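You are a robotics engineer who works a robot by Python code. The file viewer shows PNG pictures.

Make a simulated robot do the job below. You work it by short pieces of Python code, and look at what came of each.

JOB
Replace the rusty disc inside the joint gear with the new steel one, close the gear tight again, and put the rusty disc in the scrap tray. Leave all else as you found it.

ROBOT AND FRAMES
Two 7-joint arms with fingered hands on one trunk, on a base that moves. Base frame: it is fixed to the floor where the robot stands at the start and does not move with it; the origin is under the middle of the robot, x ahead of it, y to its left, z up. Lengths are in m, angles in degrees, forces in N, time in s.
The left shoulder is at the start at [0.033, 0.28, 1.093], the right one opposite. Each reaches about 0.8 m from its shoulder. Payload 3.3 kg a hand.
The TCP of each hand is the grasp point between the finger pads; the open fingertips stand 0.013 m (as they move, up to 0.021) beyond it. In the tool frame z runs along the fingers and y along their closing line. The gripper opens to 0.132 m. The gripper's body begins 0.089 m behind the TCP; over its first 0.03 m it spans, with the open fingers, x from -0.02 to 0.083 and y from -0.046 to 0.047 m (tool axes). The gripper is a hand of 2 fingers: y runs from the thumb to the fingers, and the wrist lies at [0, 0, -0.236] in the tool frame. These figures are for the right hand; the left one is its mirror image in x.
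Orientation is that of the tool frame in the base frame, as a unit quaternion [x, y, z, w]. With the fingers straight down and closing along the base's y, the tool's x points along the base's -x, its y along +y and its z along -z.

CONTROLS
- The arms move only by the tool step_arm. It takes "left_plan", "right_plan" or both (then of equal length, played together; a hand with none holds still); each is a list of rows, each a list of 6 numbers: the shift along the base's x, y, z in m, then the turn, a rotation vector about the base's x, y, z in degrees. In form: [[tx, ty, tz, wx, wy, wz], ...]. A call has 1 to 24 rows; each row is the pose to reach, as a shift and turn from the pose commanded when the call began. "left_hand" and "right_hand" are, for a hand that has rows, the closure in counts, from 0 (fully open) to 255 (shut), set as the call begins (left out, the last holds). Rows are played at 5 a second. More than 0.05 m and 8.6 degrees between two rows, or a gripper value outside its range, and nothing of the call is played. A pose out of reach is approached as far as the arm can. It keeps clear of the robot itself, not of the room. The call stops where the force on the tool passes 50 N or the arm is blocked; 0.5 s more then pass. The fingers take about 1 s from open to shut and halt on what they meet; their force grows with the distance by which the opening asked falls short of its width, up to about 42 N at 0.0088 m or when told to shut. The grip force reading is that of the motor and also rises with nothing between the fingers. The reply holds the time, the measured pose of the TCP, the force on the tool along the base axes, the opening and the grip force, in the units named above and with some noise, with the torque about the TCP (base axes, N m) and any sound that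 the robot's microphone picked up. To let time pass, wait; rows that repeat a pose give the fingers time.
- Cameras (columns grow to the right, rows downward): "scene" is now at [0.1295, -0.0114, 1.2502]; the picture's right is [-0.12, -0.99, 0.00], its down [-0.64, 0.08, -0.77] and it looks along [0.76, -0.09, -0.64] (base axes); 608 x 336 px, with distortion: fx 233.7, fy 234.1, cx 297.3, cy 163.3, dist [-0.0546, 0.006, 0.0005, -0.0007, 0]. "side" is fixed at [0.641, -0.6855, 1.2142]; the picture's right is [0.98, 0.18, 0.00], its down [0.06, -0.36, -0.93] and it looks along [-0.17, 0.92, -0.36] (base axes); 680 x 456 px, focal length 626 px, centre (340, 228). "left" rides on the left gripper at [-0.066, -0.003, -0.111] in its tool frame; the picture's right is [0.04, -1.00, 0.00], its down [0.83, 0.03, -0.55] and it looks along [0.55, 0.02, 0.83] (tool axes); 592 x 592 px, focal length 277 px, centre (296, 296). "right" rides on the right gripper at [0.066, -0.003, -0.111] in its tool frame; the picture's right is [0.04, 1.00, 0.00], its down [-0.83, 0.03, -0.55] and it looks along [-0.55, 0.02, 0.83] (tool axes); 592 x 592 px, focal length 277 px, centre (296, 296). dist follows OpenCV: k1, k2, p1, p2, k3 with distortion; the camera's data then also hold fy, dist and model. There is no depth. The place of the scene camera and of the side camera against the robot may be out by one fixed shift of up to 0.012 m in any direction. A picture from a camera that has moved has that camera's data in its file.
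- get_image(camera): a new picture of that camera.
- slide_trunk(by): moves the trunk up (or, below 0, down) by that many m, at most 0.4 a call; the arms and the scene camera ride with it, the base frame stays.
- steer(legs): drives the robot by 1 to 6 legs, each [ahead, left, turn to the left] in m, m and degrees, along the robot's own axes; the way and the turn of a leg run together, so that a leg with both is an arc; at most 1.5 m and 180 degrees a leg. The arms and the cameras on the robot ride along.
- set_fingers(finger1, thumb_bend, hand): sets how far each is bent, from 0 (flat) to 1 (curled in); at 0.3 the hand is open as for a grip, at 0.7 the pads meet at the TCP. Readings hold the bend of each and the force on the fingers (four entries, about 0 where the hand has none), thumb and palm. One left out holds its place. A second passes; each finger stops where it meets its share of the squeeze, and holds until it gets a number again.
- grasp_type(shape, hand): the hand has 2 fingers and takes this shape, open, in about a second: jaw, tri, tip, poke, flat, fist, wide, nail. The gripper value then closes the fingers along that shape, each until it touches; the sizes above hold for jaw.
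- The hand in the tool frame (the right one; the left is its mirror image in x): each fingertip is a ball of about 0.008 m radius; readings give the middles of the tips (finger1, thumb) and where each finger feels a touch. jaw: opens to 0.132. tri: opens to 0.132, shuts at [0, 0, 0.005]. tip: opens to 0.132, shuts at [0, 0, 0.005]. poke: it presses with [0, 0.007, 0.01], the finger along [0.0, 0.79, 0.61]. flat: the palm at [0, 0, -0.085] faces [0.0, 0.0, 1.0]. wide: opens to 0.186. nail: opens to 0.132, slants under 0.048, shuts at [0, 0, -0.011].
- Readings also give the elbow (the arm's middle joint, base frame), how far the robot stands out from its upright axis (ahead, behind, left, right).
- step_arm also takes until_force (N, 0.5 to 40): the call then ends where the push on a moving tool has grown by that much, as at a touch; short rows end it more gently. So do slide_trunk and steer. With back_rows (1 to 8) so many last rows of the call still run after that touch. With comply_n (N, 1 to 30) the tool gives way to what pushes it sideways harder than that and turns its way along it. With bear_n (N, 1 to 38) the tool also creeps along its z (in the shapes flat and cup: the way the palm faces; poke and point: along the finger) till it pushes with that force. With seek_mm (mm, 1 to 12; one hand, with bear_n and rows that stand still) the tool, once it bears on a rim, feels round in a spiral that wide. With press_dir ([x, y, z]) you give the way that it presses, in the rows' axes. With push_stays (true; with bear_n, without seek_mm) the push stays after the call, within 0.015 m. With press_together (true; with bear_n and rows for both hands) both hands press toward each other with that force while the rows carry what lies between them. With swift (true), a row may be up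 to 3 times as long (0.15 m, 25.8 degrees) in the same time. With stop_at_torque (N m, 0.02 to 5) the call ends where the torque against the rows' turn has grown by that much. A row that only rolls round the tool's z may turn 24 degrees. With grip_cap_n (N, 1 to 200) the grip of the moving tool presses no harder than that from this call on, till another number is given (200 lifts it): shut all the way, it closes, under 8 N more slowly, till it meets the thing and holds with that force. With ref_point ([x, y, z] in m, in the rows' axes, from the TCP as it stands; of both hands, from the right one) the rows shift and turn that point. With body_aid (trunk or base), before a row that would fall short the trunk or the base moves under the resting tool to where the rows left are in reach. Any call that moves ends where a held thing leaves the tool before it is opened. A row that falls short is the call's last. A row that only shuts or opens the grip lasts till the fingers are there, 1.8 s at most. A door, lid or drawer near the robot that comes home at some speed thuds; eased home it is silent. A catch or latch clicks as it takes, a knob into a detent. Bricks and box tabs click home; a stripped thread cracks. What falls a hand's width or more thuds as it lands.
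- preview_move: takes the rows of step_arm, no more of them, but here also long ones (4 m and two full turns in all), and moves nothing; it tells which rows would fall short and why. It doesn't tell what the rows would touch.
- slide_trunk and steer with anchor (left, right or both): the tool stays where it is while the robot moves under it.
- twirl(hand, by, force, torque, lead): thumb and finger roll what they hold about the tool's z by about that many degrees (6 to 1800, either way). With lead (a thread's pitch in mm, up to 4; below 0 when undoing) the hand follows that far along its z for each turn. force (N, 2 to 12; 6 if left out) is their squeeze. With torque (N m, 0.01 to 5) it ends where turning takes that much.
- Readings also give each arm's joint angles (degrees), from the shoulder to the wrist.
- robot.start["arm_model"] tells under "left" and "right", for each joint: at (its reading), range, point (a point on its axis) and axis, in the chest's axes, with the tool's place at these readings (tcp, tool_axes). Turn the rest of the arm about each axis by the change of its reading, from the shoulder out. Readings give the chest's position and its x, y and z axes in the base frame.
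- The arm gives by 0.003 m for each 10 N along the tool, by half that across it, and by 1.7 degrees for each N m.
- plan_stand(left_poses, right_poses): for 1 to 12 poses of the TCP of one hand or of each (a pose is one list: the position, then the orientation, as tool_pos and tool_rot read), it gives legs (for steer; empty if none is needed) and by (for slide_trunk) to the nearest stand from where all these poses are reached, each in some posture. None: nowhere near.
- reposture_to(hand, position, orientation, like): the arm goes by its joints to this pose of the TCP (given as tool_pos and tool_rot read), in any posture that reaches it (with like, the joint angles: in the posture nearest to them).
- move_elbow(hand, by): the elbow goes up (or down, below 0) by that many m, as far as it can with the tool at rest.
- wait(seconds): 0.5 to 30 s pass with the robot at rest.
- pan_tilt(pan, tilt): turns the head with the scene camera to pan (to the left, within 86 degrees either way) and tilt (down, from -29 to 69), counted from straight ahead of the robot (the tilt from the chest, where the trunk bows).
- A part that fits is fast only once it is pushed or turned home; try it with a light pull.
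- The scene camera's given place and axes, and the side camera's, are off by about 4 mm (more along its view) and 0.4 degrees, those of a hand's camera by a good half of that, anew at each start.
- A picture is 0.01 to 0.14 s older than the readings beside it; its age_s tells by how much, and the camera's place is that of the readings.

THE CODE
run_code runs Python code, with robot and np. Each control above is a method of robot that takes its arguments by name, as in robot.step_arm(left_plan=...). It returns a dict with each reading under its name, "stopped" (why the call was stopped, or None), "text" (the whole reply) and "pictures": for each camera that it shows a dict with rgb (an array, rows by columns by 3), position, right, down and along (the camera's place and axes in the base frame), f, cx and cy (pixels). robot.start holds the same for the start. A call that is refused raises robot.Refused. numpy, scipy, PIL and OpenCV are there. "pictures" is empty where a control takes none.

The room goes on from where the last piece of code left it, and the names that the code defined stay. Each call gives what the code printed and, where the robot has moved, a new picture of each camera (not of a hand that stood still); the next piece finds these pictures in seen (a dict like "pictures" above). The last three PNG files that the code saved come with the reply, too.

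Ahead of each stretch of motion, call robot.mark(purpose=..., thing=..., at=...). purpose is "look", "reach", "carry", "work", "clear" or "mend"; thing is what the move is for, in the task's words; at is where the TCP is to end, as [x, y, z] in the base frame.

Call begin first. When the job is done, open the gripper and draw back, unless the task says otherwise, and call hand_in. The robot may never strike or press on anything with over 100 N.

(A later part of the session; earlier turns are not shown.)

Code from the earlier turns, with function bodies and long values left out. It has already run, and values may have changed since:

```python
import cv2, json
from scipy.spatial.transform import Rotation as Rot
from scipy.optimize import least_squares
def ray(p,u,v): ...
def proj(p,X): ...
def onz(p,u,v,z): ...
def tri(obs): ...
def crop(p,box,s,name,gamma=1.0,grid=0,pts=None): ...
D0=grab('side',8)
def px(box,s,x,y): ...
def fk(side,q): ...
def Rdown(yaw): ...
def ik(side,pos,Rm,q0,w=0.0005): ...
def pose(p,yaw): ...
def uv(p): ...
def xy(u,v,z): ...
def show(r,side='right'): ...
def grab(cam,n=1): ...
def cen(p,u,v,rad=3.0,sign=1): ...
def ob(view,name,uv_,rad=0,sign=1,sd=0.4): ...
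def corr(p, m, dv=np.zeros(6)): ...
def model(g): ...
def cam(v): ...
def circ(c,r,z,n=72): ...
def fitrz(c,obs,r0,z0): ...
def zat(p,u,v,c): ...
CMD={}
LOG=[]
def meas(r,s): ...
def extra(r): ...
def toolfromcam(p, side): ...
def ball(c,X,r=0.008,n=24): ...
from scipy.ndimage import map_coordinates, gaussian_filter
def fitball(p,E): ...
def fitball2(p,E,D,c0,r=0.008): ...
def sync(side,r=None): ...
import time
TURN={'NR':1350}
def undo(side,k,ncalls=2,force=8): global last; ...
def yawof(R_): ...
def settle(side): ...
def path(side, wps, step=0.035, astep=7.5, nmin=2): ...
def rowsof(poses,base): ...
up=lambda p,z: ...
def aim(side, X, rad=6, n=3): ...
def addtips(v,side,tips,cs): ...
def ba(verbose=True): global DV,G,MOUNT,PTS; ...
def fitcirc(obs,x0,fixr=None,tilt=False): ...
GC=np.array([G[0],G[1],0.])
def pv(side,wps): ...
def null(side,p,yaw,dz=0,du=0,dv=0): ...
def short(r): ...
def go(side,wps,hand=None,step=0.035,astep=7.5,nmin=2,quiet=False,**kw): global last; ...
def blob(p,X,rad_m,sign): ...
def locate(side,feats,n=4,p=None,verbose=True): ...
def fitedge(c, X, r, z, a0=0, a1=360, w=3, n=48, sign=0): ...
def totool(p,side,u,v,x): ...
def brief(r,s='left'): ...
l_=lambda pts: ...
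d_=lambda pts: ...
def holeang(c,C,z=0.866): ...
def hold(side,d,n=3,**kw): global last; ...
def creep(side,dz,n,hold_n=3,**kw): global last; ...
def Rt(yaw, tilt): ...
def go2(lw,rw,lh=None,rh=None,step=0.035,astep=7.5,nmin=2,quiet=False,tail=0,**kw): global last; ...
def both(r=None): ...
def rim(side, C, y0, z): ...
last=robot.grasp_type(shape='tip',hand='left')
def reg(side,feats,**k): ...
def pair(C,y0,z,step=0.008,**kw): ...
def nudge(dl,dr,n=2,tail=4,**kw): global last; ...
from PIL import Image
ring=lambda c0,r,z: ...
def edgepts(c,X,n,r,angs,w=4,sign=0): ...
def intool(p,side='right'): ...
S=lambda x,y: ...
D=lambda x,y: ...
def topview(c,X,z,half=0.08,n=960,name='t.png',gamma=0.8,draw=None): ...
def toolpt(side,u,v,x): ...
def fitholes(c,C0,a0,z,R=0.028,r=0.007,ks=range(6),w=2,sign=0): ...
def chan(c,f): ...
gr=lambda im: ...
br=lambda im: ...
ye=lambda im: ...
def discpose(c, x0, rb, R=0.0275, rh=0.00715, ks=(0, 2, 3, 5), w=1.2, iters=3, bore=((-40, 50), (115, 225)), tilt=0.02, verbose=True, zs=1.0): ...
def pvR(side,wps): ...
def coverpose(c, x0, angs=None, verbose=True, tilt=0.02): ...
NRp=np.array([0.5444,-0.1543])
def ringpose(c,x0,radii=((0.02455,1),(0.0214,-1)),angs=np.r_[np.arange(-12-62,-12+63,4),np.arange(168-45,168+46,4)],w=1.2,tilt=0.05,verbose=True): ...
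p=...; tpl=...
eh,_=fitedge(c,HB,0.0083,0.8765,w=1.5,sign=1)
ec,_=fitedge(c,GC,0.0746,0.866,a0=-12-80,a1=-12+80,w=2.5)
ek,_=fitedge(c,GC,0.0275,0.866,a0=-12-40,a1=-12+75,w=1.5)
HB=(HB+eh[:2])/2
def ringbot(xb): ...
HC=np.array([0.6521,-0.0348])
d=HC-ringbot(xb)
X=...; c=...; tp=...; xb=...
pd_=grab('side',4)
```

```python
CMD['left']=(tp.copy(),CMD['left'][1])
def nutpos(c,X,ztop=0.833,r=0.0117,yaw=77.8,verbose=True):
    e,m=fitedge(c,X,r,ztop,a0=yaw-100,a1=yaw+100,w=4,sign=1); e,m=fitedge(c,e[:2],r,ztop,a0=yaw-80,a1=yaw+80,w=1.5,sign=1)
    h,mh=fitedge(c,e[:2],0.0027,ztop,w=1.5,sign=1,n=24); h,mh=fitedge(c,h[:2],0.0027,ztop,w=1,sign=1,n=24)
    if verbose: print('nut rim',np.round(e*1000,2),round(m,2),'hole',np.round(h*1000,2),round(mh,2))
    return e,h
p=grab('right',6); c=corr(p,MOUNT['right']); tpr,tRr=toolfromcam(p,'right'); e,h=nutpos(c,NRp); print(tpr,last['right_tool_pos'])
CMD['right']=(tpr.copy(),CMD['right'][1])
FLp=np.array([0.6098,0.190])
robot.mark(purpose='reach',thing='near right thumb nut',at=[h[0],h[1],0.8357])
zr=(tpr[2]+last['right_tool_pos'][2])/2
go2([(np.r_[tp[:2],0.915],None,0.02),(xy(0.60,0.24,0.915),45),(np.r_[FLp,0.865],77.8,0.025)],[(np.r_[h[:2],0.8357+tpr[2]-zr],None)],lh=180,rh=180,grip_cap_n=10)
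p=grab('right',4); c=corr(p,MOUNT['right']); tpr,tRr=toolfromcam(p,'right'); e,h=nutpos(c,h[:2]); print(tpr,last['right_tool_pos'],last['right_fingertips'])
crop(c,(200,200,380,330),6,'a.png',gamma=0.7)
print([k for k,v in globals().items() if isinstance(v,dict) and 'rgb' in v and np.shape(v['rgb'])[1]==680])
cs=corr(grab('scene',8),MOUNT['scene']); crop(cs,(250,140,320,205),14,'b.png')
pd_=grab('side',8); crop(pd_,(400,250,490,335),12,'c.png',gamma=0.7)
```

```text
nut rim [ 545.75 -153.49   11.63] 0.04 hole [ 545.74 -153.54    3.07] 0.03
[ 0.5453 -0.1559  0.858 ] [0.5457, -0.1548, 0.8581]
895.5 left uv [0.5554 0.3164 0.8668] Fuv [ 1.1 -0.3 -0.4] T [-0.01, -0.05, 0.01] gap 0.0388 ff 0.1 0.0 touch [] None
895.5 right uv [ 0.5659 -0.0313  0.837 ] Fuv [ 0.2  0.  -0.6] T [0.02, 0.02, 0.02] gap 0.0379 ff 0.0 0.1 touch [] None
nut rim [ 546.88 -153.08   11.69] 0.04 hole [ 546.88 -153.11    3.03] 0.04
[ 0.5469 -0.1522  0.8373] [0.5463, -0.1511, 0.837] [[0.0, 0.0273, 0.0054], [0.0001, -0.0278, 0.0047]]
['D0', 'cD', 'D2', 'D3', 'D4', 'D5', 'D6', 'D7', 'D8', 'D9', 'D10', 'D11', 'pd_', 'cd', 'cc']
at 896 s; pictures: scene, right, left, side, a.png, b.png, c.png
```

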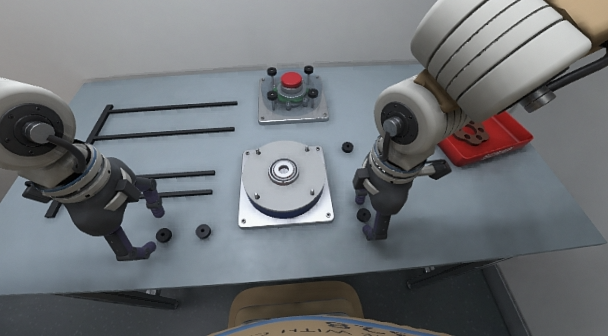

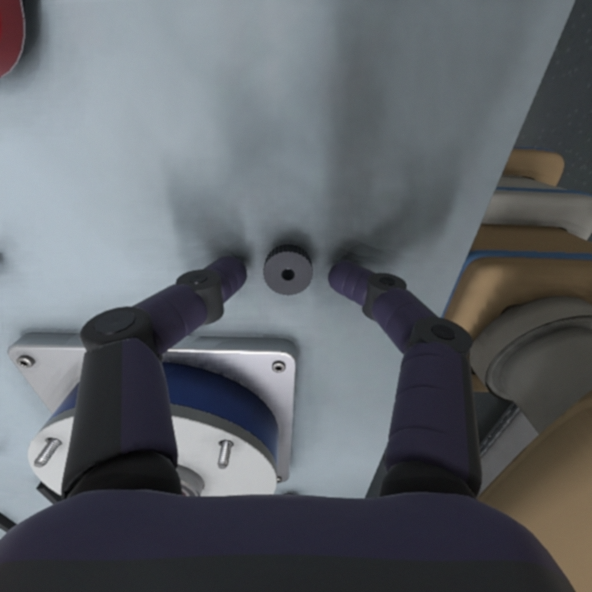

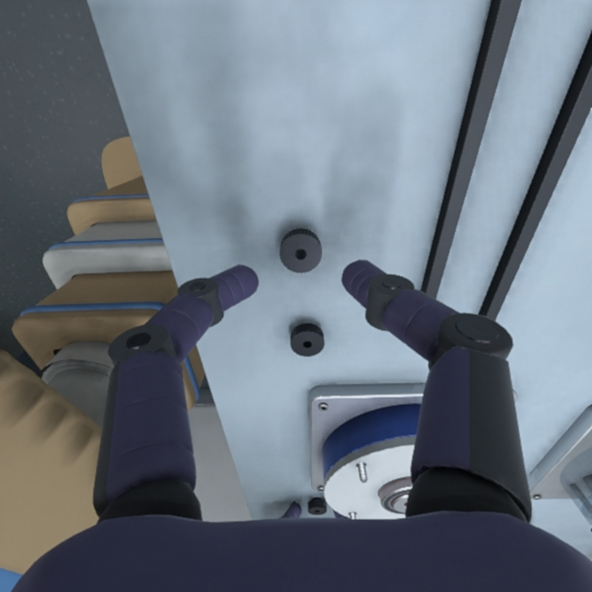

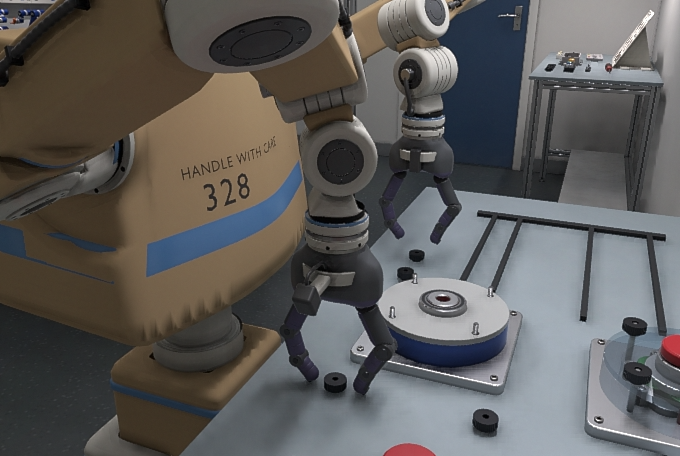

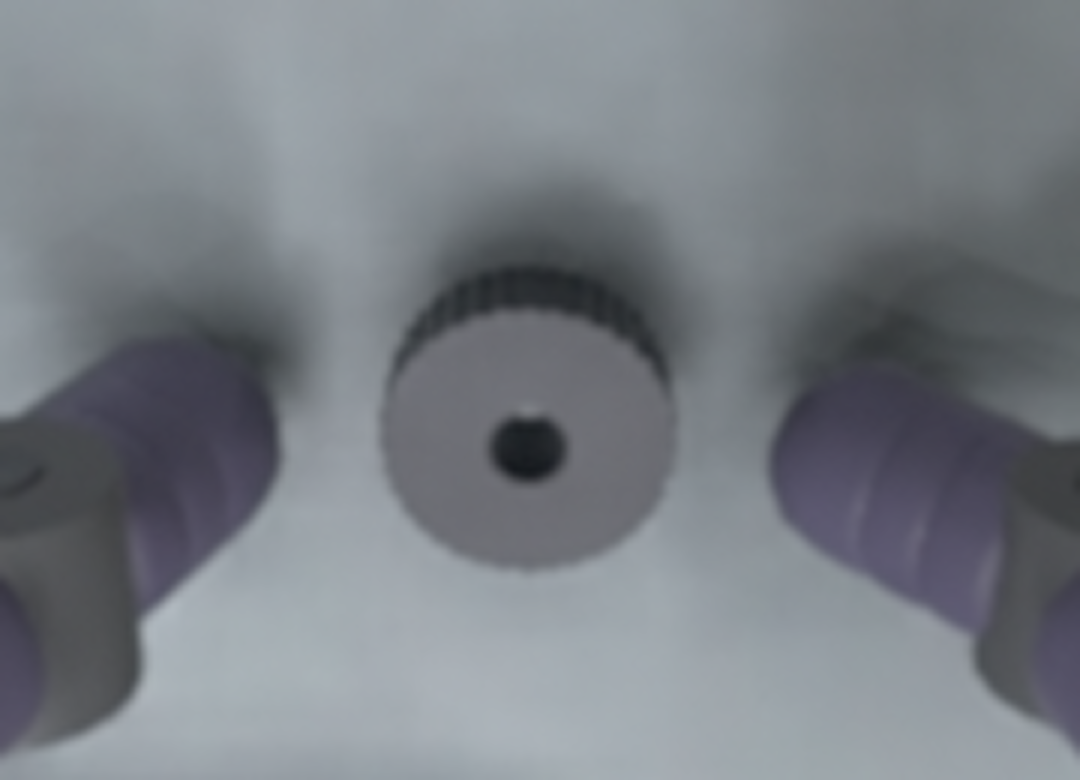

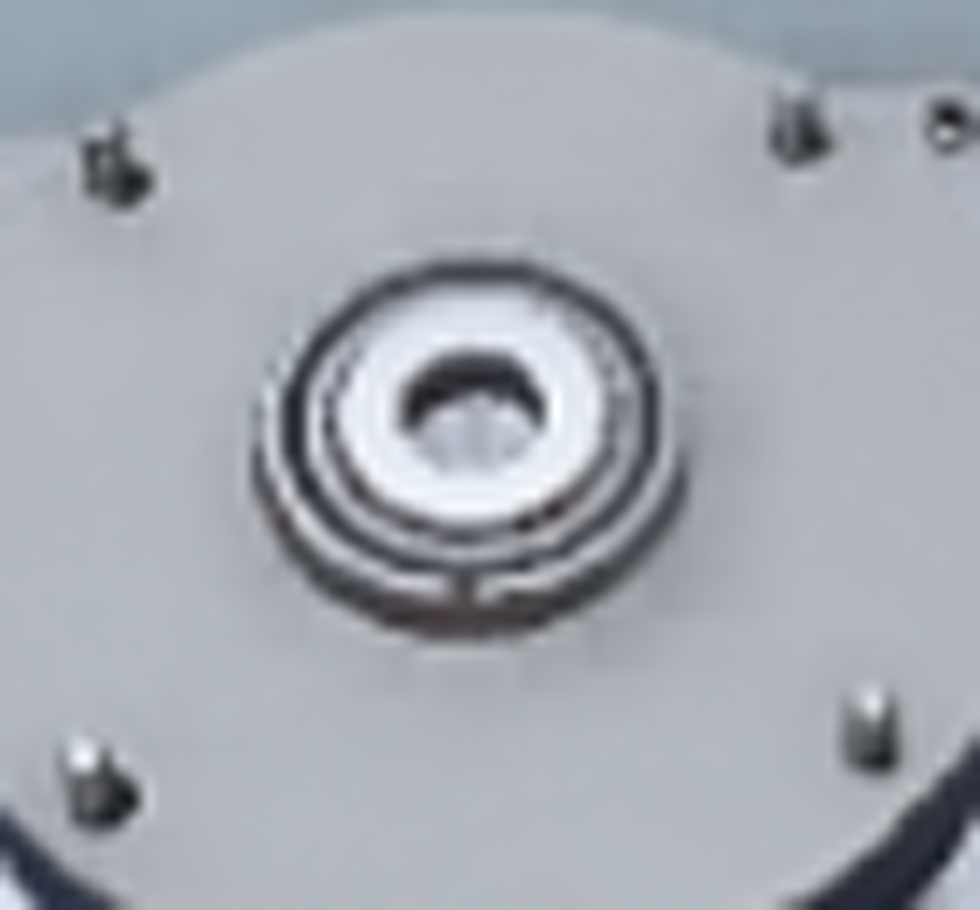

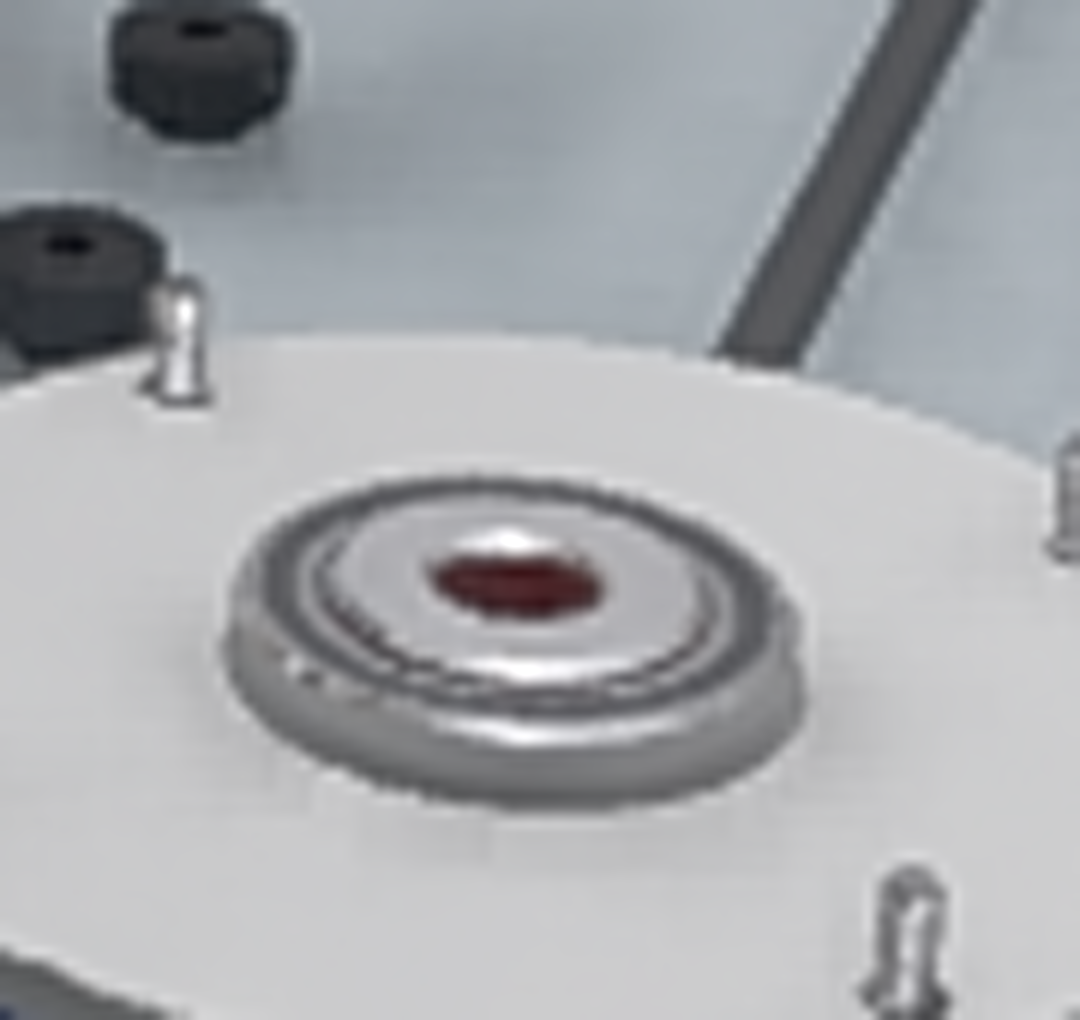

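```python
ims=[]
for k in ('D2','D3','D4','D5','D6','D7','D8','D9','D10','D11','D0','pd_'):
    a=np.asarray(globals()[k]['rgb']).astype(np.uint8)[275:330,405:485]
    a=cv2.resize(a,None,fx=4.5,fy=4.5,interpolation=cv2.INTER_CUBIC); cv2.putText(a,k,(5,20),0,0.7,(255,255,0),2); ims.append(a)
Image.fromarray(np.vstack([np.hstack(ims[i:i+3]) for i in range(0,12,3)])).save('a.png')
```

```text
at 896 s; pictures: a.png
```

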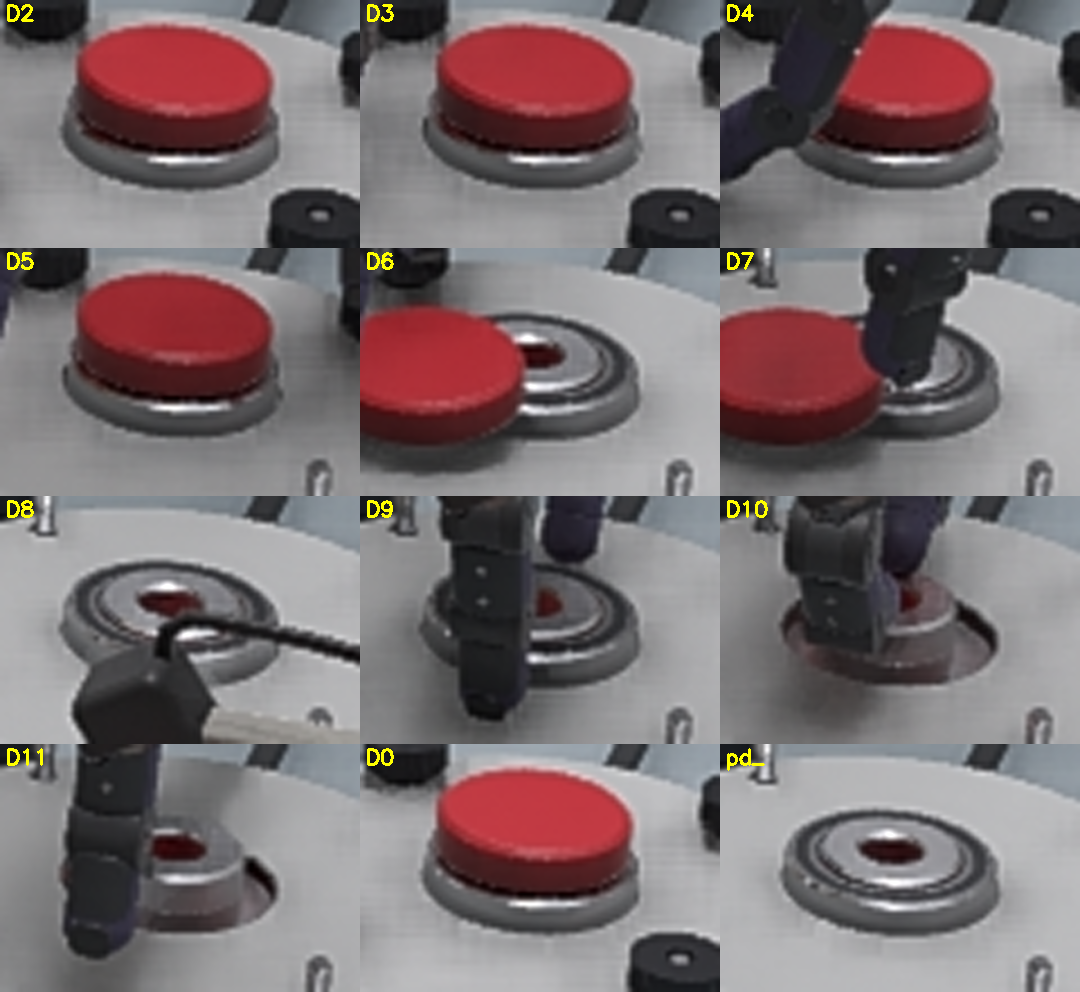

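```python
hold('right',[0,-0.0009,-0.0012],3,right_hand=255,grip_cap_n=10)
p=grab('right',3); c=corr(p,MOUNT['right']); tpr,tRr=toolfromcam(p,'right')
CMD['right']=((tpr+meas(last,'right')[0])/2,CMD['right'][1])
SN=PTS['nNR']
robot.mark(purpose='carry',thing='near right thumb nut, onto its stud',at=[SN[0],SN[1],0.888])
rp=CMD['right'][0]
go('right',[(rp+[0,0,0.012],None,0.008),(rp+[0.004,0.008,0.05],None,0.025),(np.r_[SN[:2]-[0.008,0.014],0.908],None,0.03),(np.r_[SN[:2],0.899],None,0.009)])
c,tp,tR=locate('right',['bNR','bFR','nFR'],n=4)
e,h=nutpos(c,tp[:2],tp[2]-0.003); print((h[:2]-tp[:2])*1000,(h[:2]-SN[:2])*1000)
crop(c,(200,180,380,330),6,'a.png',gamma=0.7)
pd_=grab('side',4); crop(pd_,(355,255,435,335),13,'b.png',gamma=0.7)
```

```text
896.7 pos [0.5473, -0.1519, 0.8346] rpy [ 0.3 -0.1 77.8] mF [0.0, -0.2, 0.71] T [0.02, 0.0, 0.02] gap 0.019 grip 9.6 ff 7.7 7.7
     tips [[0.3, 18.2, 5.9], [-0.5, -16.6, 5.1]] touch [[0.4, 12.7, 5.4], [-0.2, -11.5, 5.0]] None
t 899.9 stopped None
right pos [ 0.597  -0.071   0.8996] rpy [ 0.4 -0.3 77.9] F [0.1, -0.5, 0.1] T [0.03, -0.01, 0.0] gap 0.0188 grip 10.1
   q [130.8, -0.2, -102.8, 109.2, -64.5, 30.6, 22.2] tips [[0.0003, 0.0182, 0.0059], [-0.0001, -0.0162, 0.0052]] ff [8.8, 0.1, 0.1, 0.1, 8.8, 0.1]
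   err mm [ 0.9 -0.7  0.6] ['stops so far: 6, the hardest at 70 N']
loc dv [ 1.6  0.9 -1.1  0.  -0.2 -0.1] res [-0.3  0.3 -0.8  0.3  4.2 -4.2] tool [ 0.5959 -0.0699  0.8982]
nut rim [595.07 -69.21  11.71] 0.04 hole [595.04 -69.29   3.03] 0.04
[-0.8548  0.6495] [-1.0792  1.0372]
at 900 s; pictures: scene, right, side, a.png, b.png
```

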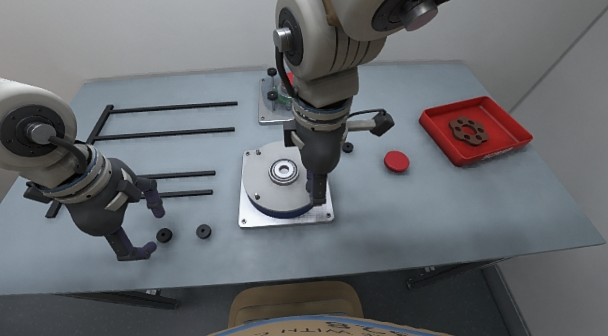

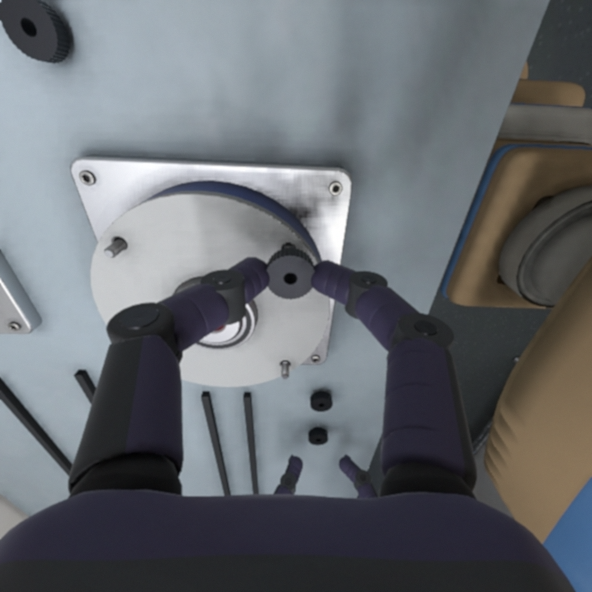

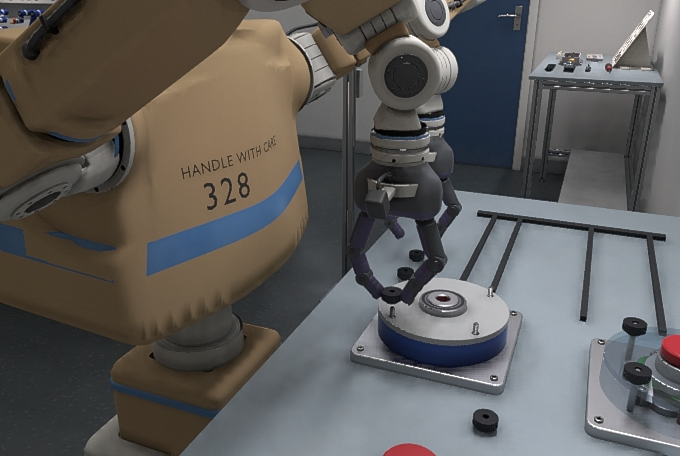

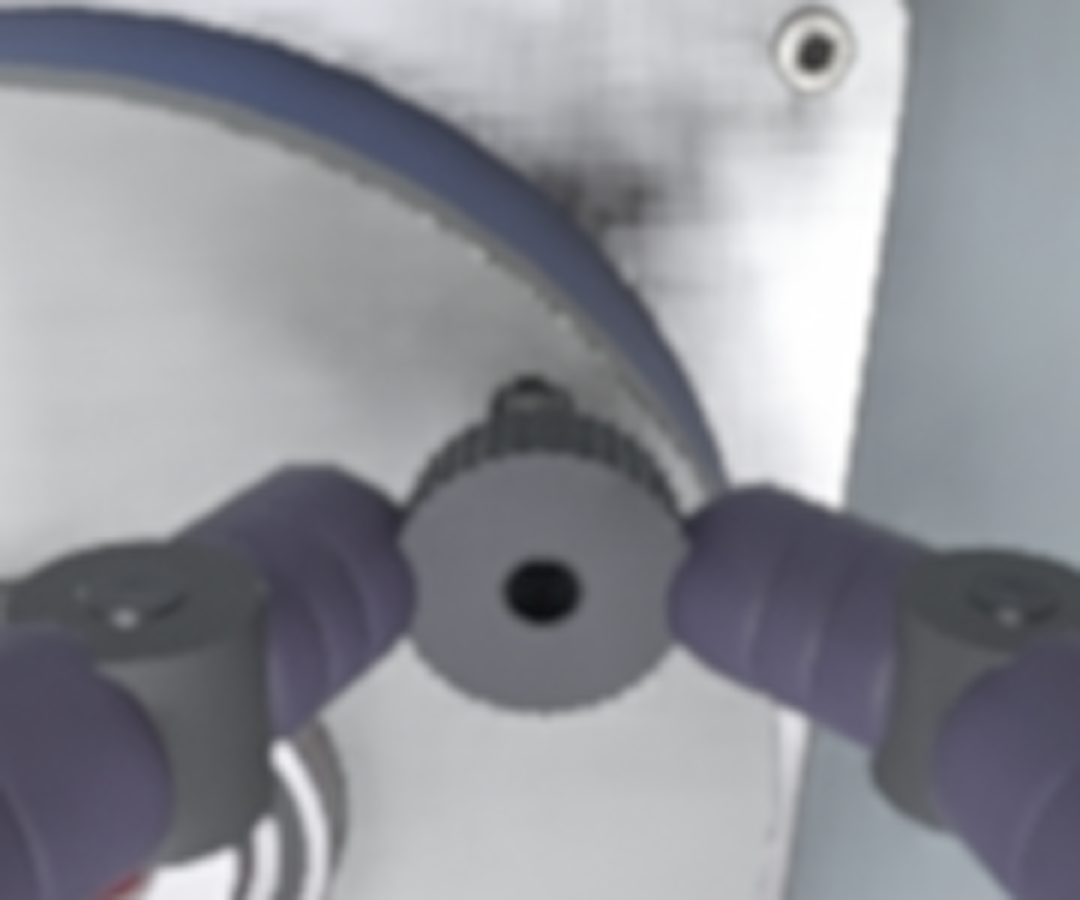

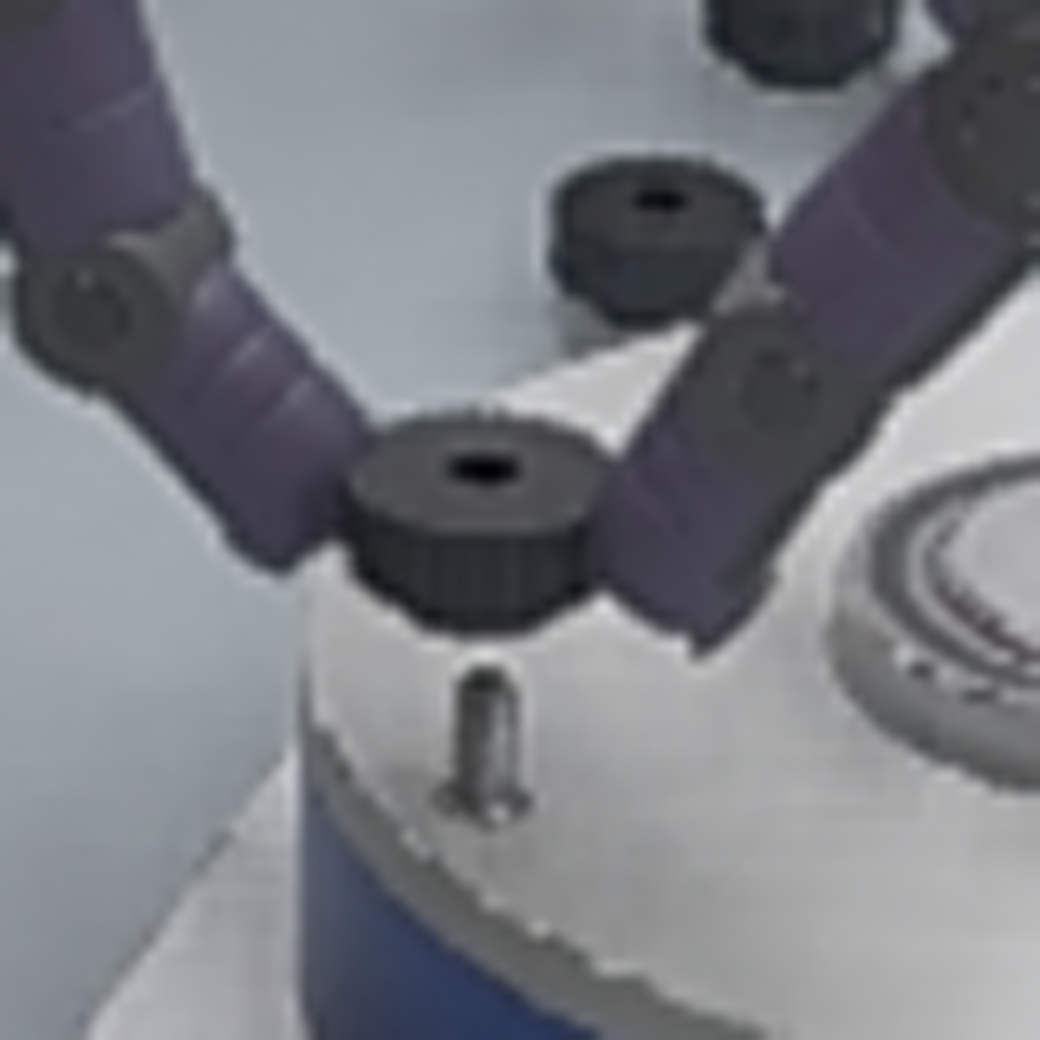

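```python
c,tp,tR=locate('right',['bNR','bFR','bNL'],n=4); cd=corr(pd_,MOUNT['side'],DV['D0'])
e,h=nutpos(c,tp[:2],tp[2]-0.003); q=proj(c,np.r_[h[:2],tp[2]-0.003])[0]
Xn,er=tri([(c,*q),(cd,*cen(chan(cd,lambda im:255-im.mean(2)),355+482/13-.5,255+468/13-.5,3))]); print(Xn,er,(Xn-tp)*1000,(Xn-SN)*1000)
print(proj(cd,SN),(355+487/13-.5,255+680/13-.5))
CMD['right']=(tp.copy(),CMD['right'][1]); X=tp[:2]+SN[:2]-(Xn[:2]+h[:2])/2; print((X-tp[:2])*1000)
go('right',[(np.r_[X,tp[2]-0.002],None)],step=0.002)
c,tp,tR=locate('right',['bNR','bFR','bNL'],n=3); e,h=nutpos(c,tp[:2],tp[2]-0.003); d=SN[:2]-h[:2]; print(d*1000)
CMD['right']=(tp.copy(),CMD['right'][1]); X=tp[:2]+0.8*d
go('right',[(np.r_[X,tp[2]-0.0005],None),(np.r_[X,0.882],None)],step=0.0015,until_force=3)
c,tp,tR=locate('right',['bNR','bFR','bNL'],n=3); e,h=nutpos(c,tp[:2],tp[2]-0.003); print((SN[:2]-h[:2])*1000,extra(last))
pd_=grab('side',4); crop(pd_,(355,255,435,335),13,'b.png',gamma=0.7)
```

```text
loc dv [ 1.6  0.8 -0.4 -0.1 -0.2  0.3] res [-0.4  0.2 -0.1  0.1  0.6 -1. ] tool [ 0.5959 -0.07    0.8989]
nut rim [595.07 -69.31  11.74] 0.04 hole [595.02 -69.36   3.03] 0.04
[ 0.5951 -0.0707  0.8983] [0.0003, 0.0003] [-0.8372 -0.6868 -0.5285] [-1.0653 -0.3518 19.6431]
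[[391.8835 306.3475]] (391.96153846153845, 306.8076923076923)
[ 1.0799 -0.3103]
t 900.6 stopped None
right pos [ 0.598  -0.0721  0.8972] rpy [ 0.4 -0.3 77.9] F [-0.1, -0.9, -0.6] T [0.0, 0.0, 0.03] gap 0.0188 grip 10.3
   q [130.5, 0.0, -103.1, 109.1, -64.5, 30.3, 21.8] tips [[0.0003, 0.0182, 0.0059], [-0.0001, -0.0162, 0.0052]] ff [9.0, 0.0, 0.0, 0.1, 8.9, 0.0]
   err mm [ 1.  -1.8  0.3] ['stops so far: 6, the hardest at 70 N']
loc dv [-0.5  0.1 -0.  -0.1 -0.   0.4] res [ 0.1 -0.1 -0.1  0.3  0.1 -0.3] tool [ 0.5972 -0.0714  0.8967]
nut rim [596.4  -70.6   11.68] 0.04 hole [596.35 -70.72   3.03] 0.03
[-0.229   0.3874]
t 903.7 stopped stopped in row 12 (right hand): the force on the tool changed by as much as was asked; the commanded pose now lies on the row's line, as far along as the tool got
right pos [ 0.5982 -0.0706  0.8846] rpy [ 0.4 -0.3 77.9] F [-0.3, 1.4, 1.2] T [-0.01, -0.02, -0.01] gap 0.0188 grip 9.9
   q [128.8, -0.6, -103.8, 109.5, -64.0, 28.2, 22.4] tips [[0.0003, 0.0182, 0.0059], [-0.0001, -0.0162, 0.0052]] ff [9.7, 0.0, 0.0, 0.1, 9.6, 0.0]
   err mm [1.2 0.5 2.6] ['stops so far: 6, the hardest at 70 N', "stopped in row 12 (right hand): the force on the tool changed by as much as was asked; the commanded pose now lies on the row's line, as far along as the tool got"]
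loc dv [ 0.9 -0.1 -0.3 -0.2 -0.2  0.2] res [-0.1 -0.  -0.   0.1  0.1 -0.3] tool [ 0.5969 -0.0704  0.8843]
nut rim [596.07 -69.38  11.74] 0.05 hole [596.1  -69.48   3.04] 0.09
[ 0.0197 -0.852 ] ["right joints allow a turn about the tool's z of: [150.0, -200.0]", 'stops so far: 6, the hardest at 70 N', "stopped in row 12 (right hand): the force on the tool changed by as much as was asked; the commanded pose now lies on the row's line, as far along as the tool got"]
at 904 s; pictures: scene, right, side, b.png
```

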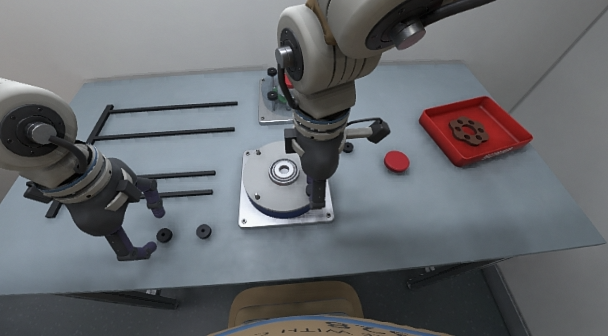

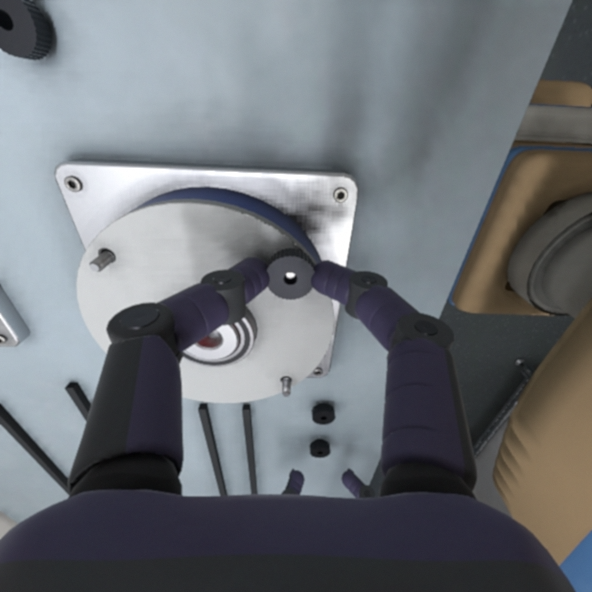

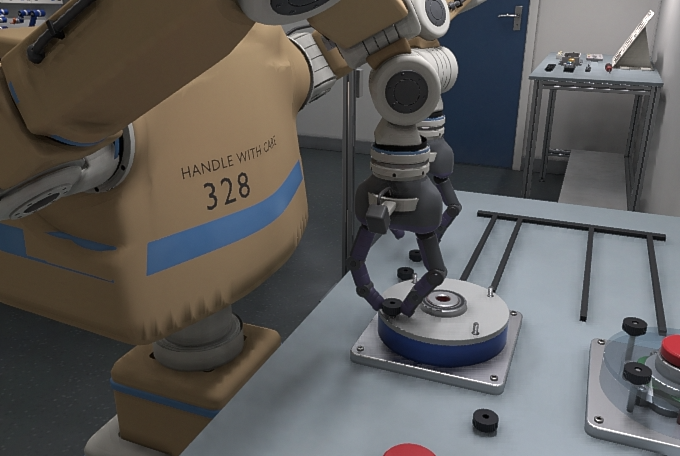

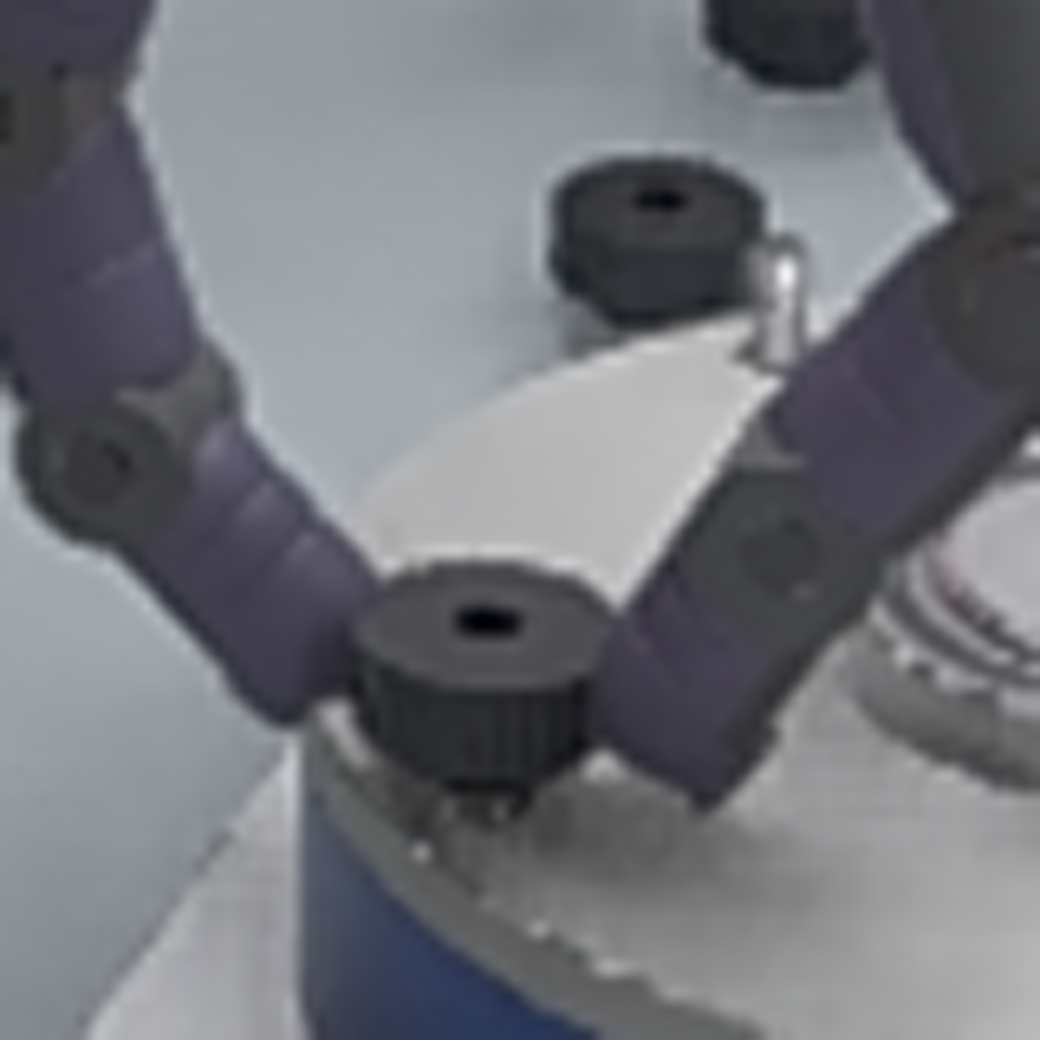

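```python
import inspect
ps=grab('side',3); pr=grab('right',3)
crop(ps,(0,0,680,456),1.6,'a.png',gamma=0.8)
crop(pr,(0,0,592,592),1.6,'b.png',gamma=0.8)
print(TURN)
for r in LOG:
    if 'fingers rolled' in r: print(r['t'],r['fingers rolled'],r['stopped'],extra(r)[-4:], r.get('right_tool_pos'))
```

```text
{'NR': 1520.0, 'FR': 1520.0, 'FL': 1510.0, 'NL': 1480.0}
119.3 -170.0 it has come off its thread and is still held ['fingers rolled: -170.0', 'strokes: 2', 'stopped: it has come off its thread and is still held'] [0.5967, -0.0722, 0.8883]
200.4 -980.0 None ['fingers rolled: -980.0', 'strokes: 8'] [0.6868, -0.0908, 0.8817]
242.6 -540.0 it has come off its thread and is still held ['fingers rolled: -540.0', 'strokes: 4', 'stopped: it has come off its thread and is still held'] [0.6875, -0.0898, 0.8896]
324.6 -970.0 None ['fingers rolled: -970.0', 'strokes: 6'] [0.6033, -0.2343, 0.971]
393.2 -540.0 it has come off its thread and is still held ['fingers rolled: -540.0', 'strokes: 7', 'stopped: it has come off its thread and is still held'] [0.6032, -0.2343, 0.971]
446.4 -220.0 it has come off its thread and is still held ['heard: pop', 'fingers rolled: -220.0', 'strokes: 3', 'stopped: it has come off its thread and is still held'] [0.6037, -0.2336, 0.9708]
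542.9 -900.0 it has come off its thread and is still held ['fingers rolled: -900.0', 'strokes: 6', 'stopped: it has come off its thread and is still held'] [0.6038, -0.2337, 0.9707]
at 904 s; pictures: a.png, b.png
```

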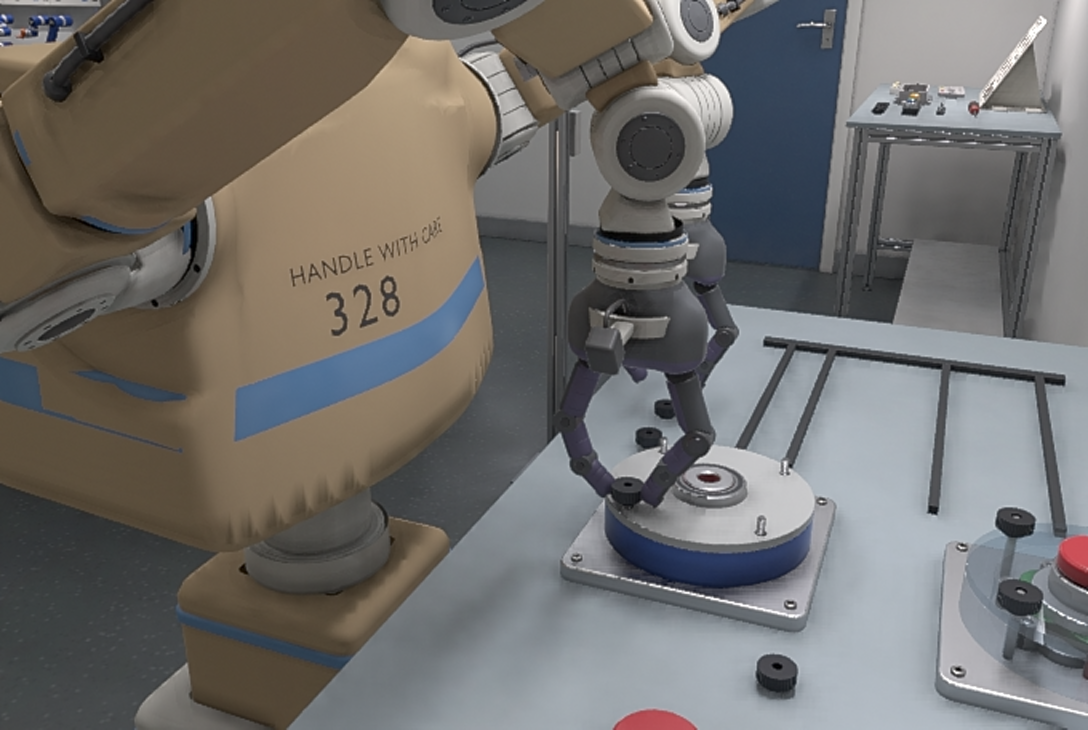

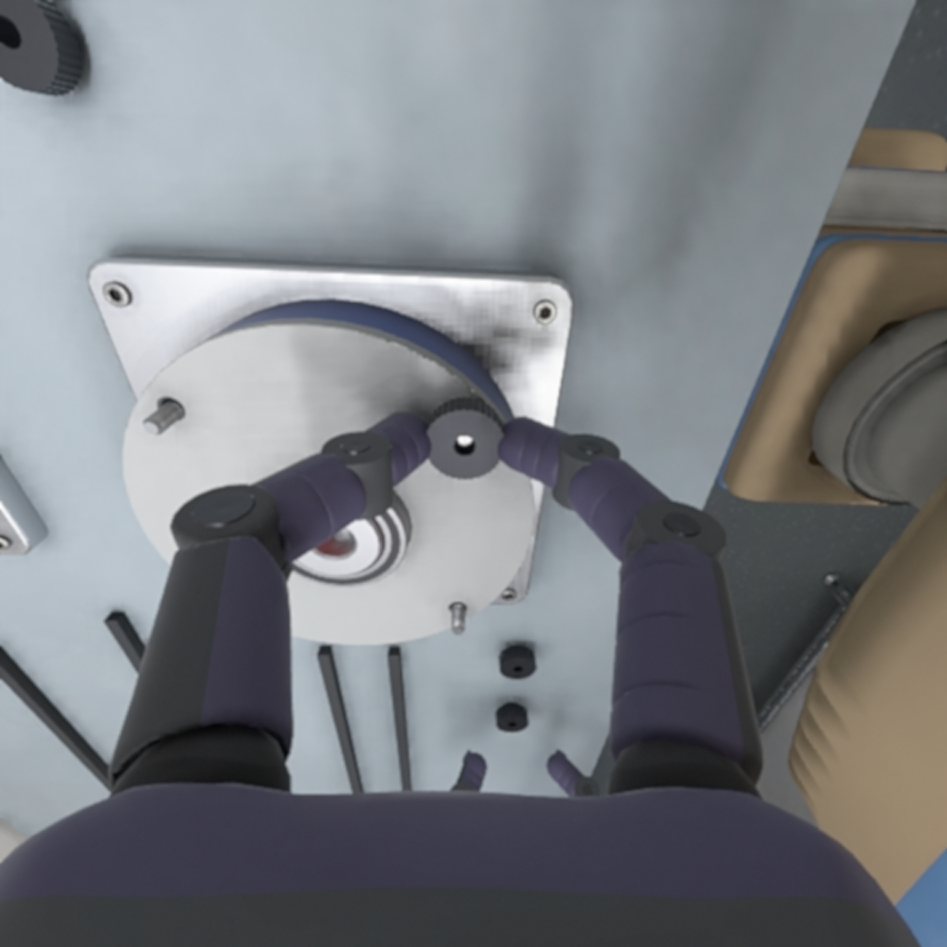

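```python
robot.mark(purpose='work',thing='near right nut of the joint gear',at=[0.596,-0.070,0.881])
TON={}
def doup(side,k,by=1800,force=10,torque=0.2,lead=1.0):
    global last
    t0=time.time()
    kw=dict(hand=side,by=by,force=force,torque=torque)
    if lead: kw['lead']=lead
    last=r=robot.twirl(**kw); LOG.append(r)
    TON[k]=TON.get(k,0)+r['fingers rolled']
    show(r,side); print(extra(r),'total',TON[k],round(time.time()-t0))
    CMD[side]=meas(r,side)
    return r
r=doup('right','NR')
```

```text
t 963.1 stopped None
right pos [ 0.595  -0.0705  0.8801] rpy [ -0.   -0.3 -52.7] F [-0.3, 0.5, 0.2] T [0.0, 0.01, -0.01] gap 0.0262 grip 0.0
   q [115.2, -0.4, -88.7, 107.3, -84.8, 20.3, 149.3] tips [[-0.0004, 0.0207, 0.0048], [-0.0001, -0.0219, 0.0048]] ff [0.2, 0.1, 0.1, 0.0, 0.0, 0.1]
['stops so far: 6, the hardest at 70 N', 'fingers rolled: 1030.0', 'strokes: 7'] total 1030.0 30
at 963 s; pictures: scene, right, side
```

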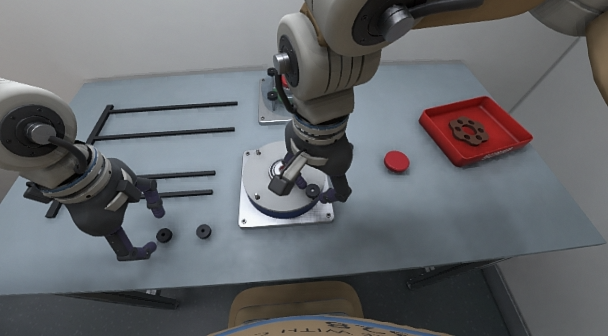

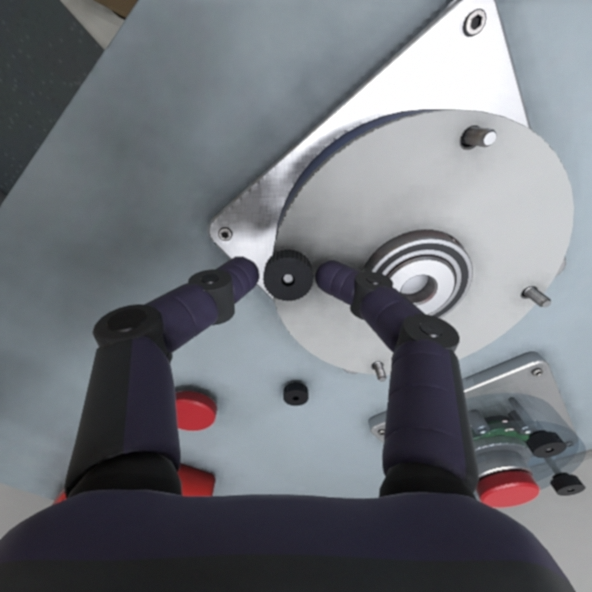

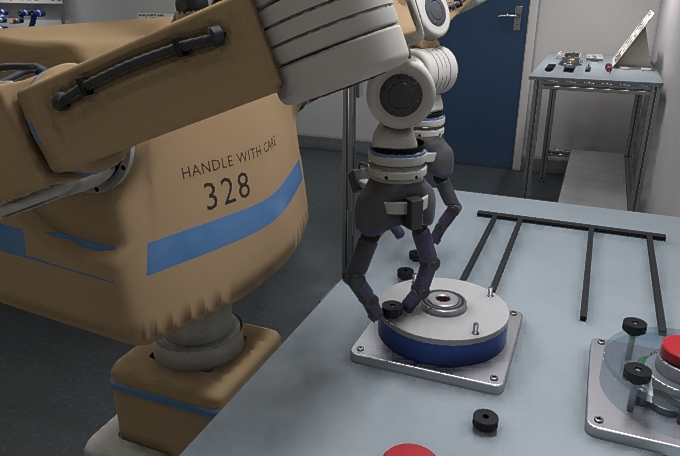

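```python
ps=grab('side',4); cs=corr(ps,MOUNT['side'],DV['D0'])
crop(ps,(350,270,450,340),9,'a.png',gamma=0.6)
crop(D0 if isinstance(D0,dict) else D0,(350,270,450,340),9,'b.png',gamma=0.6)
try:
    c,tp,tR=locate('right',['bNR','bNL'])
except Exception as e: print(e)
print(PTS)
crop(c,(230,210,370,330),6,'c.png',gamma=0.5)
```

```text
loc dv [-0.5  0.5 -0.8  0.1  0.1 -0. ] res [ 0.1 -0.3 -0.1  0. ] tool [ 0.5963 -0.0706  0.8803]
{'nFL': array([0.7068, 0.001 , 0.8787]), 'bFL': array([0.7393, 0.022 , 0.8349]), 'nNL': array([0.6158, 0.0207, 0.8787]), 'bNL': array([0.5948, 0.0532, 0.8349]), 'nNR': array([ 0.5961, -0.0703,  0.8787]), 'bNR': array([ 0.5636, -0.0913,  0.8349]), 'nFR': array([ 0.6872, -0.09  ,  0.8787]), 'bFR': array([ 0.7081, -0.1225,  0.8349])}
at 963 s; pictures: a.png, b.png, c.png
```

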